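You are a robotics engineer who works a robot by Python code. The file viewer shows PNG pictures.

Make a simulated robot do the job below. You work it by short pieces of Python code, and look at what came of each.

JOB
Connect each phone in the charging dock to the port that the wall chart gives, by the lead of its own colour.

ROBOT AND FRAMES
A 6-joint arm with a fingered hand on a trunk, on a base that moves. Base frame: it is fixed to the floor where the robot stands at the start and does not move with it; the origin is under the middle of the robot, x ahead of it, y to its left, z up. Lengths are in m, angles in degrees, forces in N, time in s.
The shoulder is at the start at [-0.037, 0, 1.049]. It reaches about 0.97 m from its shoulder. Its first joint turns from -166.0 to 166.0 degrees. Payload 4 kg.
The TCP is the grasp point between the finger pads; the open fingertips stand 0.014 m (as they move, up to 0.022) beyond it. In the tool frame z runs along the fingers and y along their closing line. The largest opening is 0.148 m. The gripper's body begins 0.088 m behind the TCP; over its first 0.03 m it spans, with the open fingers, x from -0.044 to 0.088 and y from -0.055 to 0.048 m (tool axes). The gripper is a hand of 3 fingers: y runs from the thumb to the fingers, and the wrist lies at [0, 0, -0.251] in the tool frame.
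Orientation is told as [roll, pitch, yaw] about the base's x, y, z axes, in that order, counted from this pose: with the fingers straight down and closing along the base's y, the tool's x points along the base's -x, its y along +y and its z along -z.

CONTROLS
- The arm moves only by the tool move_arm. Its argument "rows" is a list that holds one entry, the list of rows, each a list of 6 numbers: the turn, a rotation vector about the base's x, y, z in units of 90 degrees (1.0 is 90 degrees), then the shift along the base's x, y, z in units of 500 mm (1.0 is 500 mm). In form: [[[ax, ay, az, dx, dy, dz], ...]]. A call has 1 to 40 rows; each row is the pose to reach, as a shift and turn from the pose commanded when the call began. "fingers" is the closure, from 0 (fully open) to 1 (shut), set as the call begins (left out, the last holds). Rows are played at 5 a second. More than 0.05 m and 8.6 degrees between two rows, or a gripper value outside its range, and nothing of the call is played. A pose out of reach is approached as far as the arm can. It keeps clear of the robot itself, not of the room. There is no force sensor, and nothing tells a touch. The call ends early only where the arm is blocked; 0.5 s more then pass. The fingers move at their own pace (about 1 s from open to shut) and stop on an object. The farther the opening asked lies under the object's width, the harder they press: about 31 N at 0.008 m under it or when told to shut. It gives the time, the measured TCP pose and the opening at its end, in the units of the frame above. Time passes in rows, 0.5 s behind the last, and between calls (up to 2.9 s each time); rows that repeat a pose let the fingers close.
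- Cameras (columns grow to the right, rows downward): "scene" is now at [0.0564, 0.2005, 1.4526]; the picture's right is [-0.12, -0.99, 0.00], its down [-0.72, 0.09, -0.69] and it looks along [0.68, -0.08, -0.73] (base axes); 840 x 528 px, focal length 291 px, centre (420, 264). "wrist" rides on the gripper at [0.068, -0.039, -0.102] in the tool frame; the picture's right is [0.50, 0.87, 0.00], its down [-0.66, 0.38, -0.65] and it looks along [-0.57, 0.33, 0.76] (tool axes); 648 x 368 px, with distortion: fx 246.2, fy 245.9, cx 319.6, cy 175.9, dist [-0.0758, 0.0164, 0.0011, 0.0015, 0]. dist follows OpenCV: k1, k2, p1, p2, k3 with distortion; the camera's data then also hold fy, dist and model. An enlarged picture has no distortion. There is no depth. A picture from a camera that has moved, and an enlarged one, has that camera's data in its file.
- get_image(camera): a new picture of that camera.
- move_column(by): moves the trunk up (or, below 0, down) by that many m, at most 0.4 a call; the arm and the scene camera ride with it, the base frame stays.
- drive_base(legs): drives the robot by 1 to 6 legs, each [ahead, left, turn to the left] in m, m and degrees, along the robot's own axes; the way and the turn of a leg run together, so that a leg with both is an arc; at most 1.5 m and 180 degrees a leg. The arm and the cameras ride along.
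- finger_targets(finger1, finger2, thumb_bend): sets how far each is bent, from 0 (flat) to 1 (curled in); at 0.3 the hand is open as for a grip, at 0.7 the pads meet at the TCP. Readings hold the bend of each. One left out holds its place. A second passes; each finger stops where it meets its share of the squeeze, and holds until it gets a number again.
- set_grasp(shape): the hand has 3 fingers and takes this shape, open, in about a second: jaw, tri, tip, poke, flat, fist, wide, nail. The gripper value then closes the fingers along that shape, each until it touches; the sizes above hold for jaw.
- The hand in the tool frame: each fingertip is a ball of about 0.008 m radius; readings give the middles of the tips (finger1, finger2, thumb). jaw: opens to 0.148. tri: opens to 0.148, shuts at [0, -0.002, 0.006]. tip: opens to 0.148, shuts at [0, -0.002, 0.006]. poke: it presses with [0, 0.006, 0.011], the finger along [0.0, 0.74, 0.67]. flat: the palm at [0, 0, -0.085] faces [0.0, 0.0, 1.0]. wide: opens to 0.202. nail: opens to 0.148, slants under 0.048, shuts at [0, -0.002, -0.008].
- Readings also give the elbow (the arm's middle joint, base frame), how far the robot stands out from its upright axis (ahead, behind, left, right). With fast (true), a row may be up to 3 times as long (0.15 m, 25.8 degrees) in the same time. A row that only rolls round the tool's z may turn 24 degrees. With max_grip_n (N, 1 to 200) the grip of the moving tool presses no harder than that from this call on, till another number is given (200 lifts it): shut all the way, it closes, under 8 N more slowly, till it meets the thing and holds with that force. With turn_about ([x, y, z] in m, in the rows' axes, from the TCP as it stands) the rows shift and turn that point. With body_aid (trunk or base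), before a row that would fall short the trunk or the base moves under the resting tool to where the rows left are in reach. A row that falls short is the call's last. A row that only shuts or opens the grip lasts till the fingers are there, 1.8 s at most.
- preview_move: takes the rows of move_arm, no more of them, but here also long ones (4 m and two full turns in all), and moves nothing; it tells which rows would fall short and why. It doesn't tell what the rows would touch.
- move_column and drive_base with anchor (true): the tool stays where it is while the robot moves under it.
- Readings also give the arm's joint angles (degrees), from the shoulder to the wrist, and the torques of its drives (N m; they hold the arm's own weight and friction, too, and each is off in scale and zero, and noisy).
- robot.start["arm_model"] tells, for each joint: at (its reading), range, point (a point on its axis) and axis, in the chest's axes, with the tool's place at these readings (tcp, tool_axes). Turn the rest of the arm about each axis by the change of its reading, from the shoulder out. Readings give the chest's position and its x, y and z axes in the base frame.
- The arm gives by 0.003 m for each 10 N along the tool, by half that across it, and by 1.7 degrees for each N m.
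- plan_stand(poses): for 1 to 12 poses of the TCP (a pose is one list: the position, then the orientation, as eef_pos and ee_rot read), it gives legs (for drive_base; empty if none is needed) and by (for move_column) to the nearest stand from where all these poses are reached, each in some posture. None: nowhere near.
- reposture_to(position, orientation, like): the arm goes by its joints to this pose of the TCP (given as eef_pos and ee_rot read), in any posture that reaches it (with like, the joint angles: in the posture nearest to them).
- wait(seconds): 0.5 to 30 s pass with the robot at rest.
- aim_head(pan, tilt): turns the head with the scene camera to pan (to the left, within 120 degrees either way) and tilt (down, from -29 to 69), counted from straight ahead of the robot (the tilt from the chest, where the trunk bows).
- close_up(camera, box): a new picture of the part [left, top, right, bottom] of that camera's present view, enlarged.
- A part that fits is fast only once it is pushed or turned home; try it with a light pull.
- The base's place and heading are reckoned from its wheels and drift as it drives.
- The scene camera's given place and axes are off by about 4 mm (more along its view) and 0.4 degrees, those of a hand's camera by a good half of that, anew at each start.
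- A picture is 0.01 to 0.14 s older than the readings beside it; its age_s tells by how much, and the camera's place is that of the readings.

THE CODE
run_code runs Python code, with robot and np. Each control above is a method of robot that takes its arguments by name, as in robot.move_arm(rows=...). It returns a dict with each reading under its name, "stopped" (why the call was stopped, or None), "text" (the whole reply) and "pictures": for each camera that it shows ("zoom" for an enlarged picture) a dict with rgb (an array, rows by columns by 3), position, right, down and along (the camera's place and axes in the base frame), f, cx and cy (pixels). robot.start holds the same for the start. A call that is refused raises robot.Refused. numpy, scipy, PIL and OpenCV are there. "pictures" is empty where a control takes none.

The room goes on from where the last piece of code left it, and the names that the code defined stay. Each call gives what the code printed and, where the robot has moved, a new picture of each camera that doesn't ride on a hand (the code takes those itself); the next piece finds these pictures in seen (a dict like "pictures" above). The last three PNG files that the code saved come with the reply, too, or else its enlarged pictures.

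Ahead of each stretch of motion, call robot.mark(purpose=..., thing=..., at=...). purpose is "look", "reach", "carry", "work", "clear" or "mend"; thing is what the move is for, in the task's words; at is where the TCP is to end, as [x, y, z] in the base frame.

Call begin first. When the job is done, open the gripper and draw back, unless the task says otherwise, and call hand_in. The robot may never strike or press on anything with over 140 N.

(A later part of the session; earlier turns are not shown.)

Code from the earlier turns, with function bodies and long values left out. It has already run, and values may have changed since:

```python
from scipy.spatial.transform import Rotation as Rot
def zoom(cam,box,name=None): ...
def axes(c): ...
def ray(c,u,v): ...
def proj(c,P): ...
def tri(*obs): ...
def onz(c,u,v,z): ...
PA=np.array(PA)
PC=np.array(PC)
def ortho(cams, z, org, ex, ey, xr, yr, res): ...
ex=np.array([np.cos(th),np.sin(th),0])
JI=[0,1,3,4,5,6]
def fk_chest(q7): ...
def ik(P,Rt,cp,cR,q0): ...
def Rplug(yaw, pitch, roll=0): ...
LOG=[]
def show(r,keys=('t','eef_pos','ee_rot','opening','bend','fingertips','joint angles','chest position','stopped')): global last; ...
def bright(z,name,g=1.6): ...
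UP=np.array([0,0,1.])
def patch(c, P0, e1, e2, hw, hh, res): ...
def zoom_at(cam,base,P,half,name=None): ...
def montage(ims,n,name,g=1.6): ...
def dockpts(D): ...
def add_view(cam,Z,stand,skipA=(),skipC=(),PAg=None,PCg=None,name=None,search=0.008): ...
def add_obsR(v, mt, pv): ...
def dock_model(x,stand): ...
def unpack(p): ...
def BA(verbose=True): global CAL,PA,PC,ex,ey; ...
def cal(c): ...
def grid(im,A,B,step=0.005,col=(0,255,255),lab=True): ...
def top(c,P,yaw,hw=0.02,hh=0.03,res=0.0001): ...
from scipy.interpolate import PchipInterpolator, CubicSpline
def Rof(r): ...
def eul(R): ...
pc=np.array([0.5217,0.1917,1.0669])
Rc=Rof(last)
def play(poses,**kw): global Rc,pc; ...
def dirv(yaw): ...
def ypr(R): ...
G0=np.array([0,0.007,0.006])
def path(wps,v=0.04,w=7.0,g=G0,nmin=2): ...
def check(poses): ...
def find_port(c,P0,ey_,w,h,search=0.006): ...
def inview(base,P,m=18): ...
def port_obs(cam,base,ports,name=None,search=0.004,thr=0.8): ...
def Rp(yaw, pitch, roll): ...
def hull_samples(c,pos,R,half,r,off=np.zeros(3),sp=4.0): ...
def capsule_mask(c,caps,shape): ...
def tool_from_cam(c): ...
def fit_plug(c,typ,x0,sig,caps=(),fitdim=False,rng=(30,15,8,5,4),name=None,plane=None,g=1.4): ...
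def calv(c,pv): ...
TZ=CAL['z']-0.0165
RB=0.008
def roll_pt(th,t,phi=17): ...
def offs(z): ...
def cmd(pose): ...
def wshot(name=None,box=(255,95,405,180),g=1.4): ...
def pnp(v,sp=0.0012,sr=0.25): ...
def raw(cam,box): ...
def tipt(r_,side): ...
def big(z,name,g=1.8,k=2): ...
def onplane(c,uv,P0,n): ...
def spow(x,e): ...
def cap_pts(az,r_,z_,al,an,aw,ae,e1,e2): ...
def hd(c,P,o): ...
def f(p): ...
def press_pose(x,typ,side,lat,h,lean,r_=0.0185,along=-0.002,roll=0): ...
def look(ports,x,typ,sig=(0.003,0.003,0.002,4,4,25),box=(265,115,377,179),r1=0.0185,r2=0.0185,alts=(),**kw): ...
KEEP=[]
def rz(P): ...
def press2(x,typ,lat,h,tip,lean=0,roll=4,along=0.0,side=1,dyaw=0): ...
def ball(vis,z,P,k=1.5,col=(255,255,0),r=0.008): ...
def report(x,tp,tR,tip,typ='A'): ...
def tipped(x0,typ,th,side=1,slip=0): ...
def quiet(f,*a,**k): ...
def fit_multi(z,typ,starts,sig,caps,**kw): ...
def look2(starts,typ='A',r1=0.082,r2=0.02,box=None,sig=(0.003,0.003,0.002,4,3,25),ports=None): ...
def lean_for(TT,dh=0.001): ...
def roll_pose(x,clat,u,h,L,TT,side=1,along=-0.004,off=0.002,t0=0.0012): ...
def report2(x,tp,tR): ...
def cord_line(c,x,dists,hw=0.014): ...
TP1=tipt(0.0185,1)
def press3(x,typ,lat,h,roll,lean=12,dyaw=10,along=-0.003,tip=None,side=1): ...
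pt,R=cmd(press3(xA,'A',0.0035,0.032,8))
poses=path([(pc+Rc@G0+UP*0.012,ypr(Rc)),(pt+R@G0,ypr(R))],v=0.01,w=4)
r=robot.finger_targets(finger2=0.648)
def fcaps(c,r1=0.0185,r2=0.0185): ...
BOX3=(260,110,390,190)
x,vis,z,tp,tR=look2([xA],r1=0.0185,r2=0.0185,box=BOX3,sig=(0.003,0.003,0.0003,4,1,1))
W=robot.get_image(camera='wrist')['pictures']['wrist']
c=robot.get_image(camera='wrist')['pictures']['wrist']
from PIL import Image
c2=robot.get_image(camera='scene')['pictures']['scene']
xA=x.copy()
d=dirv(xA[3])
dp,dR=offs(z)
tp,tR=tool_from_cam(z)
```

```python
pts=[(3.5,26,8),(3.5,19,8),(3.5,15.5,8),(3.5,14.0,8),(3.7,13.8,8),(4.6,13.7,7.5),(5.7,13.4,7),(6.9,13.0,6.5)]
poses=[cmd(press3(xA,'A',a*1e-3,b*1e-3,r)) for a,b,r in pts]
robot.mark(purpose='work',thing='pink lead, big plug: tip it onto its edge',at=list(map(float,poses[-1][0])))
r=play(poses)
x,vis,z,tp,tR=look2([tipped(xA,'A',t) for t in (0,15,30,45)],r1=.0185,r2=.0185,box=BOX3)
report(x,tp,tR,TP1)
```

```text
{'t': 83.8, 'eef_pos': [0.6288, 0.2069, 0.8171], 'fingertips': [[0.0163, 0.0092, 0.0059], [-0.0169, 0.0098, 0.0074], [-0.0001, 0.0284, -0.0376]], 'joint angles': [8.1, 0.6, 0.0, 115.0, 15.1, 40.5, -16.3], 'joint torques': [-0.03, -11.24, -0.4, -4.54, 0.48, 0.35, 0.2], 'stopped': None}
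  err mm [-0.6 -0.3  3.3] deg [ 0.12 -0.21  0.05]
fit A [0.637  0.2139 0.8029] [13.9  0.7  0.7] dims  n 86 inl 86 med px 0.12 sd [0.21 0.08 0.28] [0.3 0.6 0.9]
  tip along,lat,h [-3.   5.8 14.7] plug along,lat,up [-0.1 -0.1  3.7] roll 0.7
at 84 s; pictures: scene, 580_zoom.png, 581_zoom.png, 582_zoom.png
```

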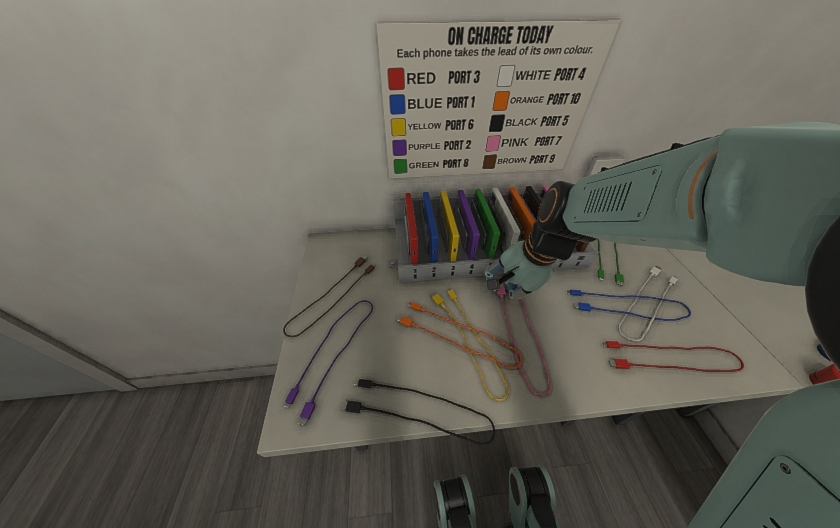

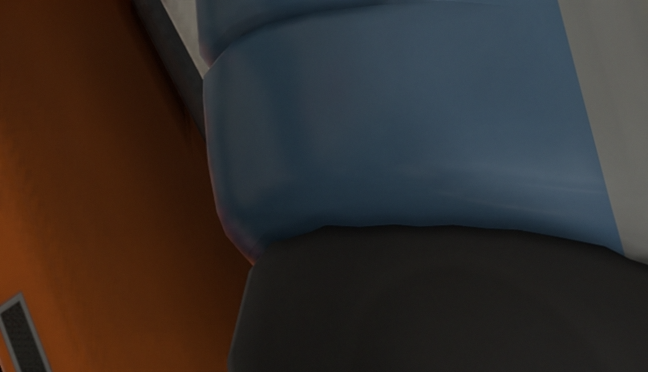

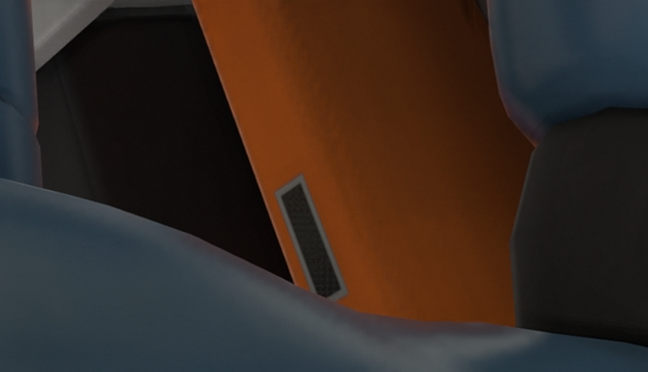

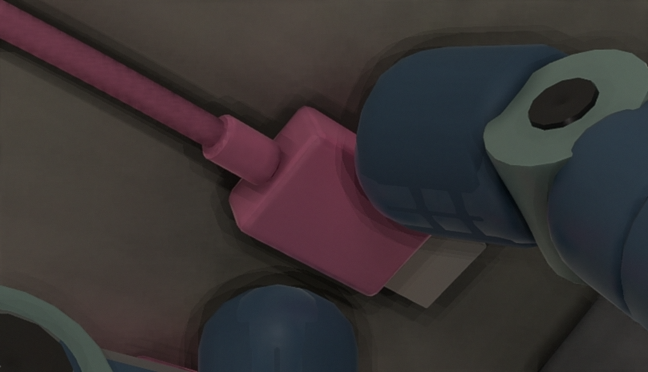

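```python
def look3(starts,typ='A',r1=0.0185,r2=0.0185,box=None,**kw):
    o=look2(starts,typ,r1,r2,box or BOX3,**kw)
    Image.fromarray(bright(o[2]['rgb']) if False else o[2]['rgb']).save('z.png');return o
pts=[(5.2,16.5,4),(4.3,15.8,2.5),(4.2,14.4,2.5),(4.2,13.4,2.5),(4.3,13.2,2.5),(5.2,13.1,2.3),(6.3,12.9,2),(7.4,12.6,1.6)]
poses=[cmd(press3(xA,'A',a*1e-3,b*1e-3,r)) for a,b,r in pts]
robot.mark(purpose='work',thing='pink lead, big plug: tip it onto its edge',at=list(map(float,poses[-1][0])))
r=play(poses)
x,vis,z,tp,tR=look3([tipped(xA,'A',t) for t in (0,15,30,45)])
report(x,tp,tR,TP1)
```

```text
{'t': 85.7, 'eef_pos': [0.6266, 0.2101, 0.8143], 'fingertips': [[0.0161, 0.0105, 0.0064], [-0.0174, 0.0098, 0.0063], [-0.0001, 0.0284, -0.0376]], 'joint angles': [4.6, 0.3, 0.0, 115.2, 5.5, 39.1, -6.8], 'joint torques': [0.69, -14.4, -0.32, -7.22, 0.15, -0.11, 0.09], 'stopped': None}
  err mm [-2.6  2.2 -0.4] deg [ 0.08 -0.12  0.06]
fit A [0.637  0.214  0.8029] [13.8  0.3  0.1] dims  n 71 inl 71 med px 0.13 sd [0.23 0.11 0.28] [0.3 0.5 0.7]
  tip along,lat,h [-3.   7.5 12. ] plug along,lat,up [-0.1 -0.   3.7] roll 0.1
at 86 s; pictures: scene, z.png
```

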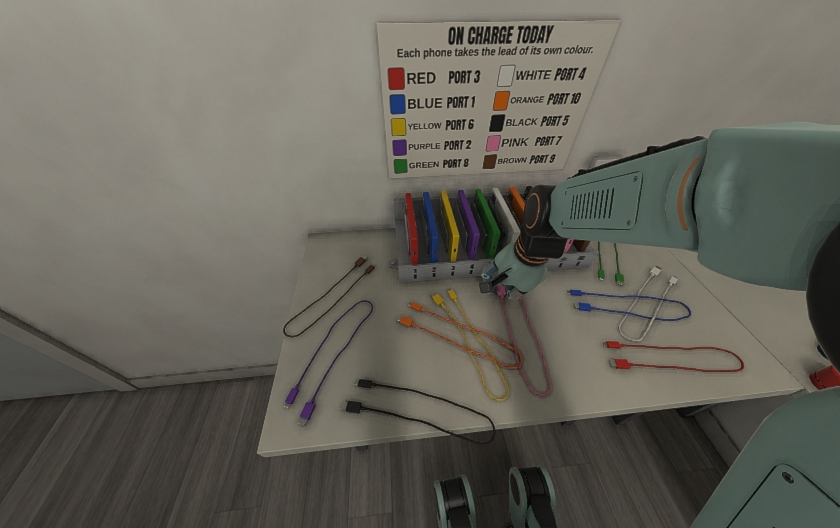

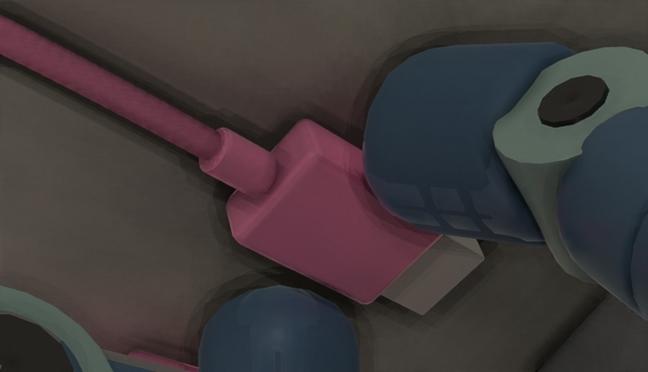

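```python
def goA(pts,**kw):
    poses=[cmd(press3(xA,'A',a*1e-3,b*1e-3,r,**kw)) for a,b,r in pts]
    robot.mark(purpose='work',thing='pink lead, big plug: tip it onto its edge',at=list(map(float,poses[-1][0])))
    return play(poses)
dp,dR=offs(z)
r=goA([(6,15.5,3),(3.5,17.5,4),(2.4,17,4),(2.3,15.2,4),(2.3,14.0,4)])
x,vis,z,tp,tR=look3([tipped(xA,'A',t) for t in (0,15,30,45)])
report(x,tp,tR,TP1)
```

```text
{'t': 87.1, 'eef_pos': [0.6291, 0.2024, 0.8167], 'fingertips': [[0.0162, 0.0105, 0.006], [-0.0174, 0.0098, 0.0063], [-0.0001, 0.0284, -0.0376]], 'joint angles': [6.9, 0.1, 0.0, 115.2, 10.2, 39.6, -12.0], 'joint torques': [1.45, -13.13, -0.44, -5.91, 0.16, -0.04, 0.07], 'stopped': None}
  err mm [-1.4 -0.2  0.6] deg [ 0.15 -0.44  0.02]
fit A [0.6371 0.2136 0.8029] [15.   0.9  0.8] dims  n 76 inl 76 med px 0.11 sd [0.23 0.09 0.3 ] [0.3 0.6 1. ]
  tip along,lat,h [-2.7  2.1 14.5] plug along,lat,up [-0.  -0.5  3.7] roll 0.8
at 87 s; pictures: scene, z.png
```

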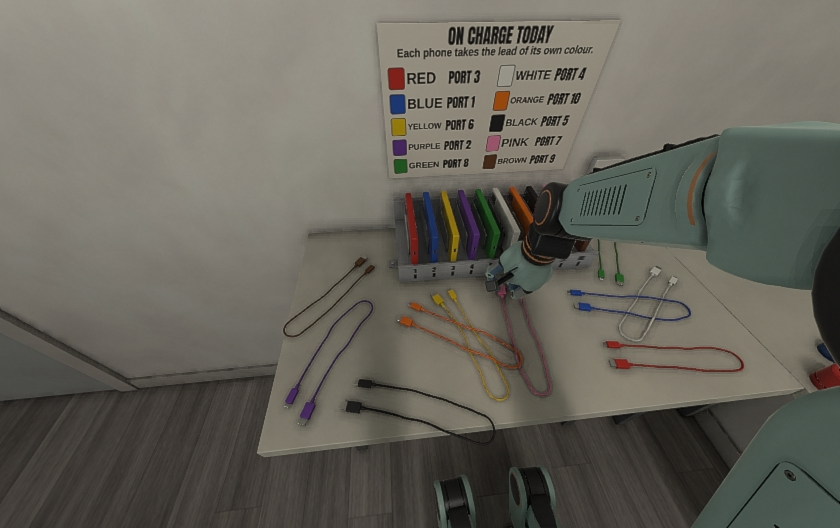

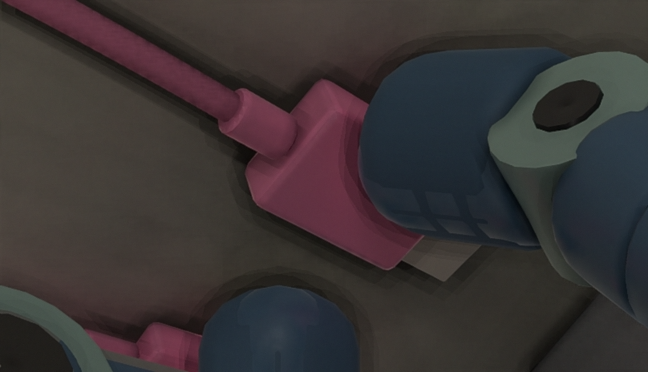

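```python
r=goA([(2.6,13.8,4),(3.4,13.7,4),(4.4,13.5,3.5)])
x,vis,z,tp,tR=look3([tipped(xA,'A',t) for t in (0,15,30,45)])
report(x,tp,tR,TP1)
```

```text
{'t': 88.2, 'eef_pos': [0.6294, 0.2055, 0.8171], 'fingertips': [[0.0158, 0.0109, 0.0055], [-0.0174, 0.0098, 0.0063], [-0.0001, 0.0284, -0.0376]], 'joint angles': [6.2, 0.2, 0.0, 115.2, 9.0, 39.5, -10.7], 'joint torques': [0.87, -13.62, -0.46, -7.19, 0.25, -0.11, 0.11], 'stopped': None}
  err mm [-0.6  0.8  1.3] deg [ 0.07 -0.25  0.03]
fit A [0.6375 0.2126 0.803 ] [16.   0.6  0.8] dims  n 82 inl 82 med px 0.11 sd [0.24 0.1  0.3 ] [0.3 0.5 0.9]
  tip along,lat,h [-2.8  3.9 13.8] plug along,lat,up [ 0.2 -1.5  3.8] roll 0.8
at 88 s; pictures: scene, z.png
```

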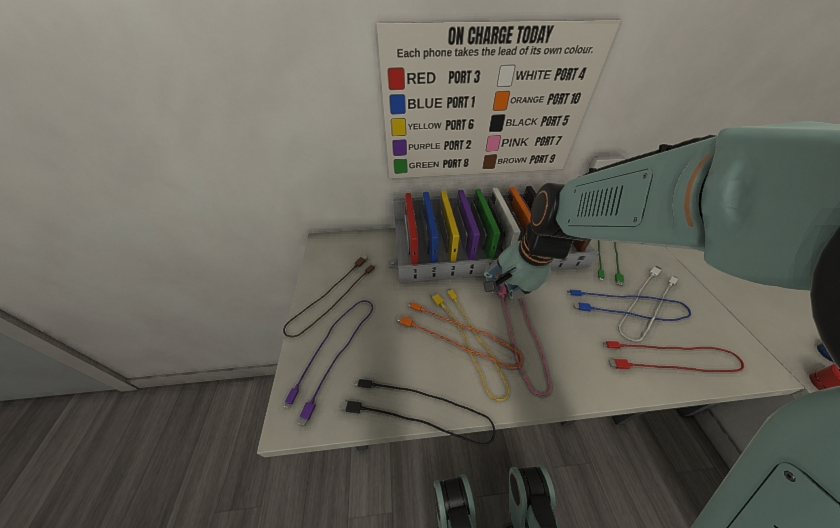

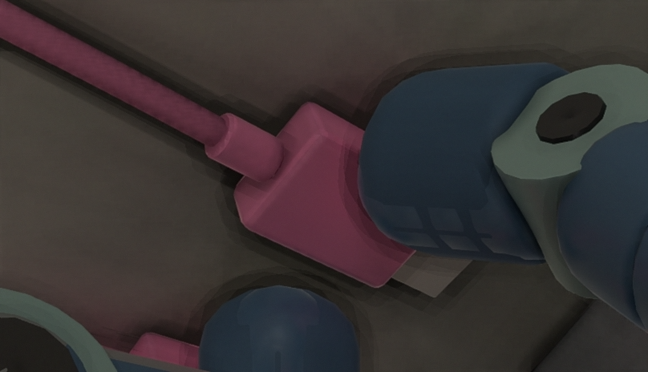

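```python
import cv2
K=KEEP[-5:]
ims=[np.clip(k['rgb'].astype(float)*1.8,0,255).astype(np.uint8) for k in K]
for im in ims:
    for gx in range(0,648,50): im[:,gx]=(im[:,gx]*0.6+100).astype(np.uint8)
    for gy in range(0,372,50): im[gy]=(im[gy]*0.6+100).astype(np.uint8)
M=np.vstack([np.hstack(ims[0:2]),np.hstack(ims[2:4]),np.hstack([ims[4],ims[4]*0])])
Image.fromarray(M).save('m.png')
print(K[-1]['f'],BOX3)
for l in LOG[-6:]: print(l['t'],l['fingertips'],l['bend'],l['joint torques'])
```

```text
1132.6 (260, 110, 390, 190)
80.5 [[0.0163, 0.0092, 0.0059], [-0.0234, 0.0129, 0.006], [0.0007, 0.0286, -0.0349]] [0.64, 0.6, 1.0] [1.34, -13.63, -0.53, -6.89, 0.34, -0.08, 0.11]
81.7 [[0.0163, 0.0092, 0.0059], [-0.0178, 0.0093, 0.0058], [0.0004, 0.028, -0.0387]] [0.64, 0.64, 1.0] [1.13, -13.55, -0.65, -6.97, 0.32, -0.13, 0.12]
83.8 [[0.0163, 0.0092, 0.0059], [-0.0169, 0.0098, 0.0074], [-0.0001, 0.0284, -0.0376]] [0.64, 0.64, 1.0] [-0.03, -11.24, -0.4, -4.54, 0.48, 0.35, 0.2]
85.7 [[0.0161, 0.0105, 0.0064], [-0.0174, 0.0098, 0.0063], [-0.0001, 0.0284, -0.0376]] [0.64, 0.64, 1.0] [0.69, -14.4, -0.32, -7.22, 0.15, -0.11, 0.09]
87.1 [[0.0162, 0.0105, 0.006], [-0.0174, 0.0098, 0.0063], [-0.0001, 0.0284, -0.0376]] [0.64, 0.64, 1.0] [1.45, -13.13, -0.44, -5.91, 0.16, -0.04, 0.07]
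88.2 [[0.0158, 0.0109, 0.0055], [-0.0174, 0.0098, 0.0063], [-0.0001, 0.0284, -0.0376]] [0.65, 0.64, 1.0] [0.87, -13.62, -0.46, -7.19, 0.25, -0.11, 0.11]
at 88 s; pictures: m.png
```

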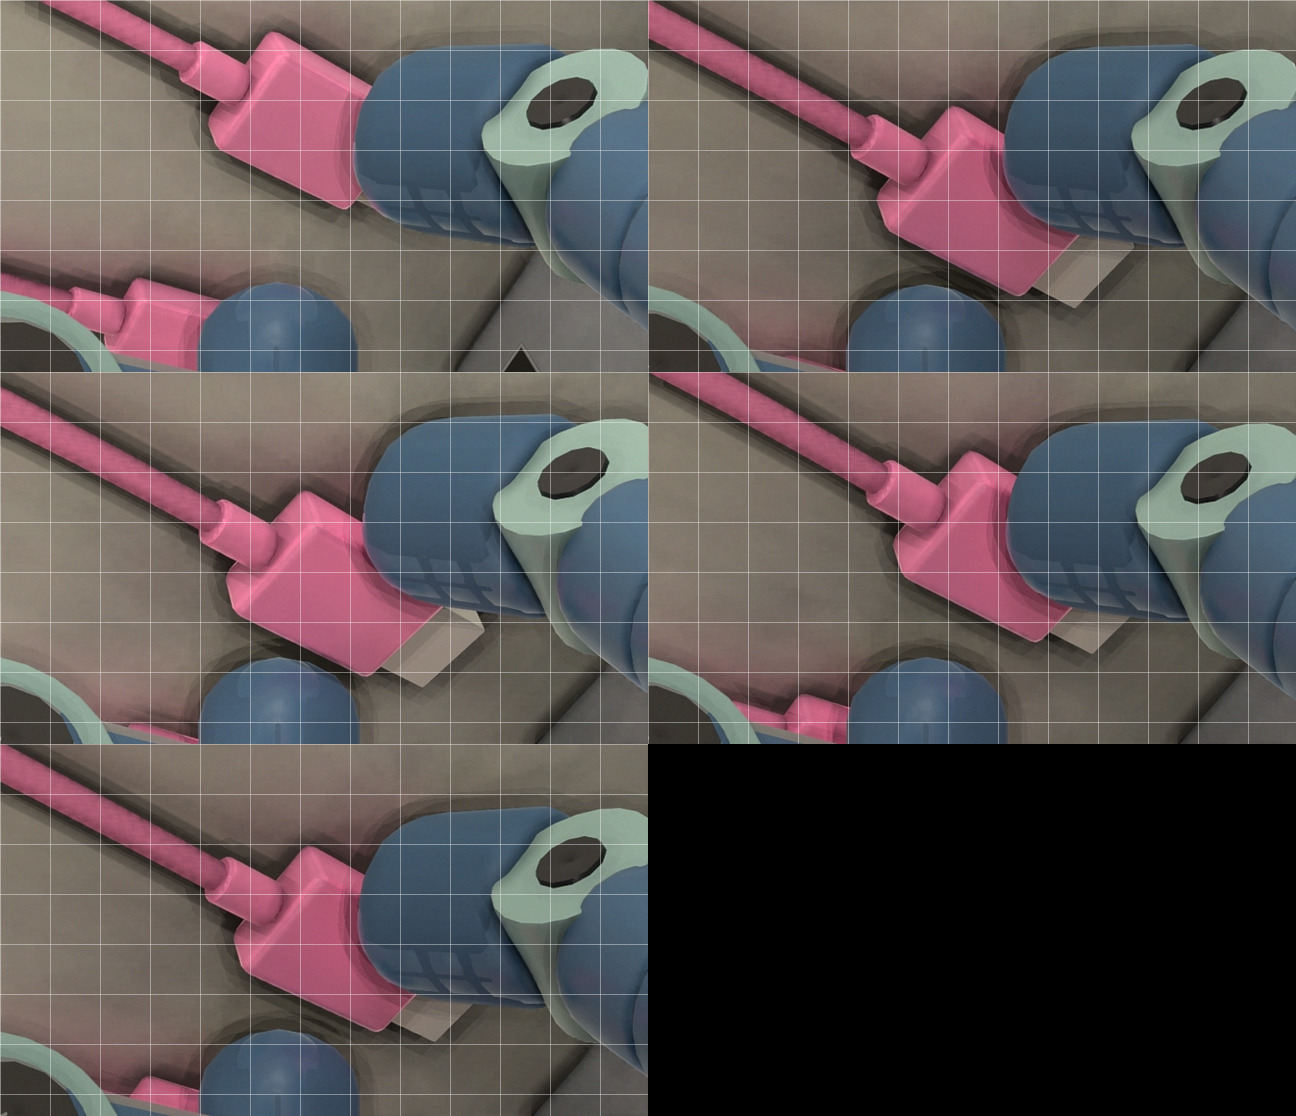

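```python
r=goA([(5.2,13.4,3.3),(6.2,13.2,3.0)])
x,vis,z,tp,tR=look3([tipped(xA,'A',t) for t in (0,15,30,45)])
report(x,tp,tR,TP1)
def gr(k):
    im=np.clip(k['rgb'].astype(float)*1.8,0,255).astype(np.uint8)
    for gx in range(0,648,50): im[:,gx]=(im[:,gx]*0.6+100).astype(np.uint8)
    for gy in range(0,im.shape[0],50): im[gy]=(im[gy]*0.6+100).astype(np.uint8)
    return im
Image.fromarray(np.hstack([gr(KEEP[-2]),gr(KEEP[-1])])).save('z.png')
```

```text
{'t': 88.9, 'eef_pos': [0.629, 0.2068, 0.8173], 'fingertips': [[0.0161, 0.0108, 0.0064], [-0.0174, 0.0098, 0.0063], [-0.0001, 0.0284, -0.0376]], 'joint angles': [5.6, 0.2, 0.0, 115.2, 7.8, 39.4, -9.3], 'joint torques': [0.84, -14.36, -0.36, -6.96, 0.12, -0.21, 0.16], 'stopped': None}
  err mm [-0.6  0.4  1.7] deg [ 0.07 -0.25 -0.07]
fit A [0.6375 0.2126 0.8029] [15.7  0.2  0.1] dims  n 80 inl 80 med px 0.12 sd [0.22 0.1  0.28] [0.3 0.5 0.8]
  tip along,lat,h [-3.   5.9 13.6] plug along,lat,up [ 0.2 -1.5  3.7] roll 0.1
at 89 s; pictures: scene, z.png
```

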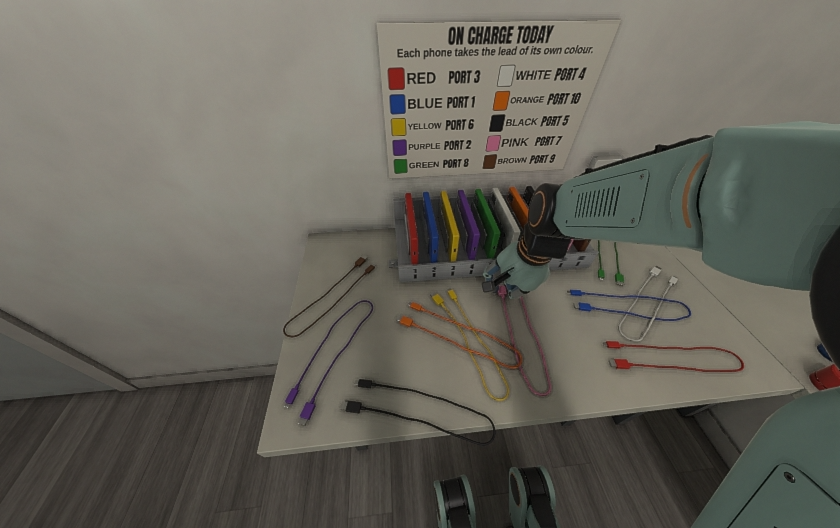

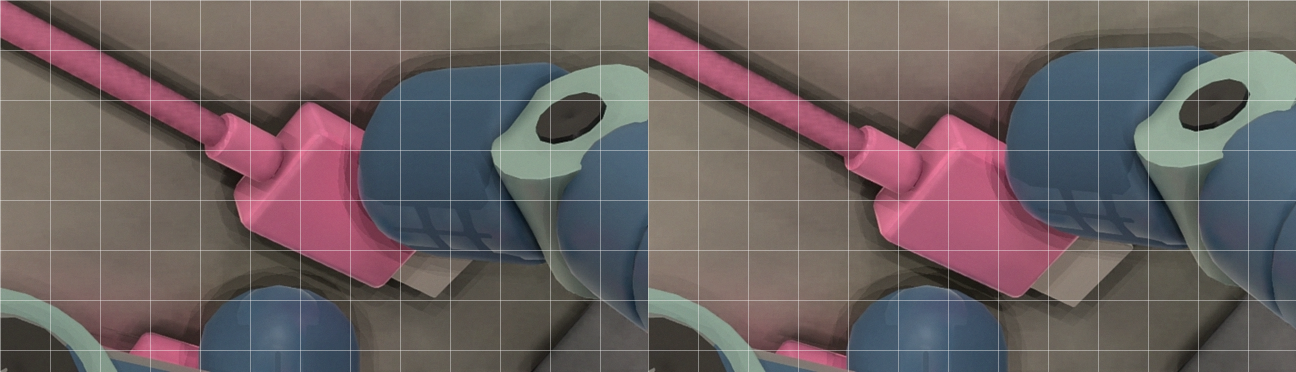

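```python
# posture B2: forward = tool azimuth 30 deg; left finger = thumb, right = finger2, finger1 curled in front
MB=np.array([[0.5,-0.8660254,0],[0.8660254,0.5,0],[0,0,1.]]).T   # columns: left, forward, z in tool axes
def RB2(yaw,lean,roll=0): return Rplug(yaw,lean,roll)@MB.T
GB=MB@np.array([0,-0.007,0.0056])
e0=dirv(25.4);e1=np.cross(UP,e0)
PL={'brown':((0.795,0.225,-38),(0.77,0.20)),'purple':((0.47,0.305,158),(0.5,0.335)),'black':((0.467,0.233,78),(0.5,0.215)),'orange':((0.617,0.133,57),(0.65,0.11)),'yellow':((0.663,0.06,22),(0.67,0.03)),'pink':((0.667,-0.08,-10),(0.664,-0.115)),'blue':((0.605,-0.237,72),(0.643,-0.237)),'red':((0.482,-0.24,80),(0.518,-0.245)),'green':((0.672,-0.357,156),(0.685,-0.322)),'white':((0.678,-0.45,-53),(0.648,-0.47))}
cp=np.array(last['chest position']);cR=np.array(last['chest axes']).T
def test(back,side,lean,dz=0):
    c=cp-e0*back+e1*side+UP*dz;out=[]
    items=[('A%d'%(k+1),PA[k]-ex*0.015,24.2) for k in (0,4,9)]+[('C%d'%(k+1),PC[k]-ex*0.015,24.2) for k in (0,4,9)]+[(n,e0*v[0][0]+e1*v[0][1]+UP*0.81,v[0][2]+25.4) for n,v in PL.items()]
    for n,P,yw in items:
        R=RB2(yw,lean);q,e=ik(P-R@GB,R,c,cR,[5,15,0,90,0,40,51-(yw-24)])
        out.append('%s %s%s'%(n,np.round(q[JI]).astype(int).tolist(),' ERR%.3f'%e if e>1e-3 else ''))
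    print('back',back,'side',side,'lean',lean);print('   '+'\n   '.join(out))
print('dock-ish',np.round([cp@e0,cp@e1],3))
test(0,0,35);test(0.15,0,35);test(0.22,0,35)
```

```text
dock-ish [ 0.157 -0.051]
back 0 side 0 lean 35
   A1 [-26, 3, 119, -59, 23, 135]
   A5 [1, -3, 126, 4, 8, 56]
   A10 [33, 6, 115, 60, 28, -20]
   C1 [-27, -2, 113, -42, 30, 117]
   C5 [1, -8, 119, 2, 20, 58]
   C10 [34, 2, 109, 47, 35, -5]
   brown [-40, 33, 71, -48, 64, 157]
   purple [-40, 18, 98, 23, 72, -69]
   black [-35, -11, 140, 51, 22, -31]
   orange [-13, -4, 129, 55, 27, -33]
   yellow [-12, -5, 130, 32, 8, 18]
   pink [0, -6, 132, -41, 8, 108]
   blue [43, 16, 103, 42, 74, -77]
   red [54, 10, 116, 35, 77, -94]
   green [32, 51, 36, 2, 115, -130] ERR0.045
   white [37, 16, 102, -7, 18, 84]
back 0.15 side 0 lean 35
   A1 [-19, 21, 89, -33, 27, 103]
   A5 [1, 16, 96, 0, 19, 60]
   A10 [24, 23, 86, 37, 30, 11]
   C1 [-19, 18, 83, -26, 36, 95]
   C5 [1, 13, 89, 0, 29, 60]
   C10 [25, 20, 79, 30, 39, 19]
   brown [-32, 63, 12, -40, 78, 130] ERR0.071
   purple [-31, 37, 63, 20, 91, -71]
   black [-23, 6, 116, 45, 34, -33]
   orange [-9, 15, 99, 43, 36, -21]
   yellow [-8, 14, 101, 22, 19, 26]
   pink [0, 13, 103, -19, 17, 86]
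   blue [33, 32, 72, 42, 79, -59]
   red [40, 21, 94, 39, 79, -77]
   green [26, 59, 18, 5, 115, -123] ERR0.346
   white [29, 33, 68, -14, 35, 96]
back 0.22 side 0 lean 35
   A1 [-17, 31, 71, -24, 34, 92]
   A5 [0, 26, 78, 0, 27, 60]
   A10 [21, 33, 67, 27, 36, 24]
   C1 [-17, 29, 63, -19, 43, 86]
   C5 [0, 24, 70, 0, 37, 60]
   C10 [22, 32, 58, 23, 46, 29]
   brown [-29, 63, 12, -39, 71, 128] ERR0.218
   purple [-28, 53, 30, 21, 107, -68]
   black [-20, 14, 103, 42, 40, -30]
   orange [-8, 24, 83, 38, 42, -15]
   yellow [-7, 23, 85, 18, 26, 30]
   pink [0, 22, 87, -14, 24, 81]
   blue [30, 44, 49, 41, 86, -49]
   red [36, 29, 79, 39, 82, -70]
   green [25, 61, 12, 6, 114, -120] ERR0.502
   white [26, 47, 41, -14, 49, 95]
at 89 s; pictures: none, as the robot has not moved
```

```python
def yprB(R): return ypr(R@MB)
def pathB(wps,v=0.04,w=7.0,g=None,nmin=2,start=None):
    g=GB if g is None else g
    p0,R0=(pc,Rc) if start is None else start
    a0=yprB(R0)
    if abs(a0[0]-wps[0][1][0])>180: a0[0]+=360*np.sign(wps[0][1][0]-a0[0])
    X=np.array([np.r_[p0+R0@g,a0]]+[np.r_[P,a] for P,a in wps])
    seg=np.maximum(np.linalg.norm(np.diff(X[:,:3],axis=0),axis=1)/v,np.linalg.norm(np.diff(X[:,3:],axis=0),axis=1)/w)+1e-6
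    s=np.r_[0,np.cumsum(seg)];f=PchipInterpolator(s,X)
    n=max(nmin,int(np.ceil(s[-1]*1.25))+1)
    while True:
        k=0.25;t=(np.arange(n)+0.5)/n
        vel=np.clip(np.minimum(t,1-t)/k,0,1);u=np.r_[0,np.cumsum(vel)];u/=u[-1]
        out=[]
        for y in f(u*s[-1]):
            R=RB2(*y[3:]);out.append((y[:3]-R@g,R))
        dp_=max(np.linalg.norm(a[0]-b[0]) for a,b in zip(out,out[1:]));dr=max(np.degrees(Rot.from_matrix(a[1]@b[1].T).magnitude()) for a,b in zip(out,out[1:]))
        if dp_<min(0.049,v*1.25) and dr<8.4: return out[1:]
        n+=1
print(yprB(Rc))
xA=x.copy();xA[4:]=0;d=dirv(xA[3]);s=np.cross(UP,d)
a0=yprB(Rc);P0=pc+Rc@GB
H=np.r_[xA[:2],TZ]-d*0.018+UP*0.05
poses=pathB([(P0+UP*0.02-d*0.004,a0+np.array([-6,1,0])),(H,(xA[3],35,0))],v=0.02)
Q=check(poses);print(np.round(Q[:,:6]))
```

```text
[82.4976  8.5462 -8.7327]
rows 15 end [ -0. -13. 132. -22.  14.  89.] min|J5| 14 max step [ 1.  1.  2.  9.  5. 14.] ikerr 0.0
[[  6.   0. 115.   8.  40.  -9.]
 [  6.  -1. 115.   7.  41.  -6.]
 [  6.  -2. 115.   7.  41.  -2.]
 [  6.  -3. 115.   7.  41.   3.]
 [  6.  -4. 116.   7.  40.   9.]
 [  6.  -5. 117.   7.  39.  14.]
 [  6.  -6. 118.   8.  37.  20.]
 [  6.  -7. 120.   8.  35.  25.]
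 [  5.  -8. 121.   8.  32.  31.]
 [  5.  -9. 124.   7.  28.  38.]
 [  4. -11. 126.   5.  24.  47.]
 [  3. -12. 128.  -1.  19.  59.]
 [  1. -12. 130. -10.  16.  73.]
 [  0. -13. 131. -19.  14.  85.]
 [ -0. -13. 132. -22.  14.  89.]]
at 89 s; pictures: none, as the robot has not moved
```

```python
robot.mark(purpose='reach',thing='pink lead, big plug',at=list(map(float,poses[-1][0])))
r=play(poses)
show(robot.finger_targets(finger1=0.56,finger2=0.56,thumb_bend=0.6),('t','bend','fingertips'))
show(robot.finger_targets(finger1=1.0,finger2=0.62,thumb_bend=0.62),('t','bend','fingertips'))
W=robot.get_image(camera='wrist')['pictures']['wrist']
Image.fromarray(np.clip(W['rgb']*1.5,0,255).astype(np.uint8)).resize((1296,736),Image.LANCZOS).save('w.png')
```

```text
{'t': 92.2, 'eef_pos': [0.6218, 0.2101, 0.8585], 'fingertips': [[0.0161, 0.0108, 0.0064], [-0.0174, 0.0098, 0.0063], [-0.0001, 0.0284, -0.0376]], 'joint angles': [-0.6, -13.0, 0.0, 131.7, -23.7, 14.0, 90.6], 'joint torques': [0.87, -9.65, -0.4, -6.5, -0.01, -0.42, 0.12], 'stopped': None}
  err mm [-0.8  1.7  0.7] deg [-0.1  -0.15  0.18]
{'t': 93.5, 'bend': [0.56, 0.56, 0.6], 'fingertips': [[0.0289, 0.0176, 0.0057], [-0.0296, 0.0176, 0.0055], [-0.0006, -0.021, 0.0019]]}
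{'t': 94.8, 'bend': [0.92, 0.62, 0.62], 'fingertips': [[-0.0175, -0.0102, -0.0286], [-0.0197, 0.0116, 0.0064], [0.0002, -0.0224, 0.0065]]}
at 95 s; pictures: scene, w.png
```

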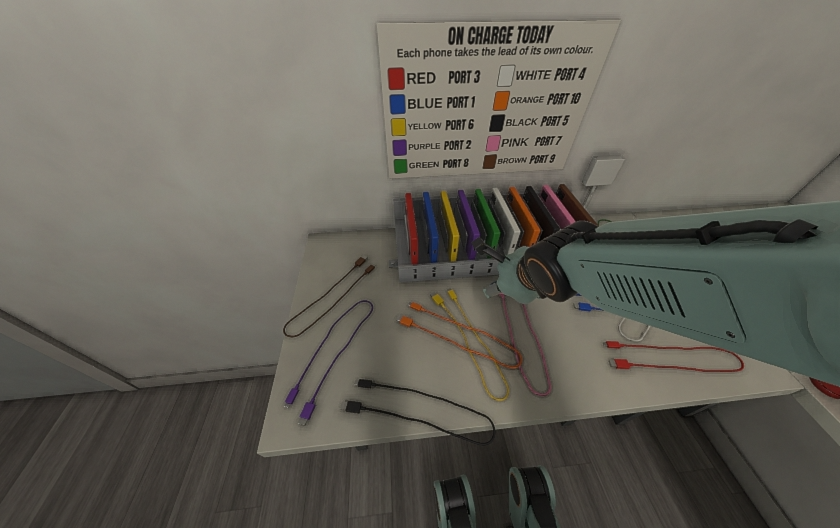

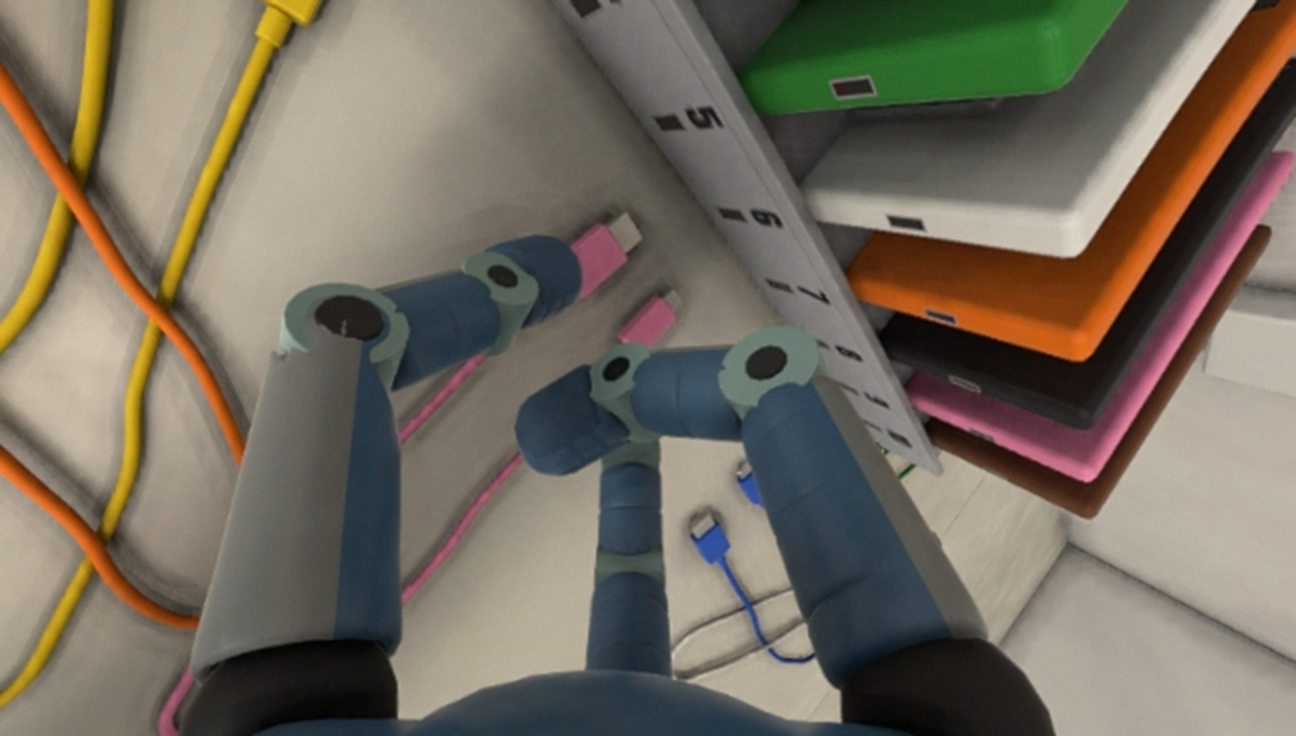

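```python
show(robot.finger_targets(finger1=1.0,finger2=0.657,thumb_bend=0.657),('t','bend','fingertips'))
UL=np.array([0,-1.,0]);UR=np.array([-0.8660254,0.5,0]);UF=np.array([0.8660254,0.5,0]);KZ=np.array([0,0,1.])
def capsB(c,rl=0.0165,rr=0.0165):
    tp,tR=tool_from_cam(c);caps=[]
    for u,r_ in((UL,rl),(UR,rr)):
        I=lambda a:np.interp(r_,[0.008,0.0188,0.043,0.082],a)
        t=u*(r_+0.0015)+KZ*0.0055;d=u*I([0.025,0.0348,0.0557,0.0765])+KZ*I([-0.010,-0.0112,-0.0129,-0.0168]);p=u*I([0.042,0.048,0.061,0.0646])+KZ*I([-0.039,-0.0413,-0.0465,-0.049]);m=u*0.033+KZ*(-0.095)
        caps+=[(t,d,0.0108),(d,p,0.012),(p,m,0.014)]
    P=lambda r_,z_:UF*r_+KZ*z_
    caps+=[(P(-0.028,-0.038),P(-0.0056,-0.035),0.0112),(P(-0.0056,-0.035),P(0.027,-0.041),0.0115),(P(0.027,-0.041),P(0.035,-0.095),0.014)]
    return [(tp+tR@a,tp+tR@b,r) for a,b,r in caps]
ALLP=[('A',k) for k in range(1,11)]+[('C',k) for k in range(1,11)]
def visible_ports(W,caps,taken=()):
    c=cal(W);H,Wd=W['rgb'].shape[:2];out=[]
    o=np.array(c['position'])
    for typ,k in ALLP:
        if (typ,k) in taken: continue
        P=(PA if typ=='A' else PC)[k-1]
        if not inview(c,P) or np.linalg.norm(P-o)>0.26: continue
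        t=np.linspace(0,1,120)[:,None];L=o+(P-o)*t;ok=True
        for a,b,r_ in caps:
            u=np.clip((L-a)@(b-a)/((b-a)@(b-a)),0,1)[:,None]
            if np.linalg.norm(L-a-u*(b-a),axis=1).min()<r_+0.001: ok=False
        if ok: out.append((typ,k))
    return out
TAKEN=set()
def shot(rl=0.0165,rr=0.0165,name=None,verbose=True):
    W=robot.get_image(camera='wrist')['pictures']['wrist']
    ports=visible_ports(W,capsB(cal(W),rl,rr),TAKEN)
    v=port_obs('wrist',W,ports,name) if ports else dict(obs=[])
    if len(v['obs'])>=2:
        pv,txt=quiet(pnp,v)
        if verbose: print(txt.strip(),[o[0]+str(o[1]+1) for o in v['obs']])
    else: pv=np.zeros(6);print('no ports in view')
    return W,pv
W,pv=shot(name='p.png')
Wc=calv(W,pv)
z=calv(zoom_at('wrist',Wc,xA[:3],65),pv)
x,vis=fit_plug(z,'A',xA,(0.003,0.003,0.0003,4,1,1),capsB(z),name='f.png')
zz=calv(zoom('wrist',(235,105,365,185)),pv);Image.fromarray(gr(zz)).save('z.png')
```

```text
{'t': 95.7, 'bend': [1.0, 0.65, 0.66], 'fingertips': [[-0.018, -0.0103, -0.0458], [-0.0149, 0.0084, 0.0063], [0.0003, -0.0099, -0.0012]]}
pnp n 9 rms mm 0.027 pv [-0.41  0.83  0.59] [-0.08  0.   -0.01] ['A5', 'A6', 'A7', 'A8', 'C5', 'C6', 'C7', 'C8', 'C9']
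fit A [0.638  0.2128 0.8029] [15.7  0.2 -0.3] dims  n 67 inl 67 med px 0.08 sd [0.12 0.08 0.26] [0.4 0.8 0.9]
at 96 s; pictures: scene, p.png, f.png, z.png
```

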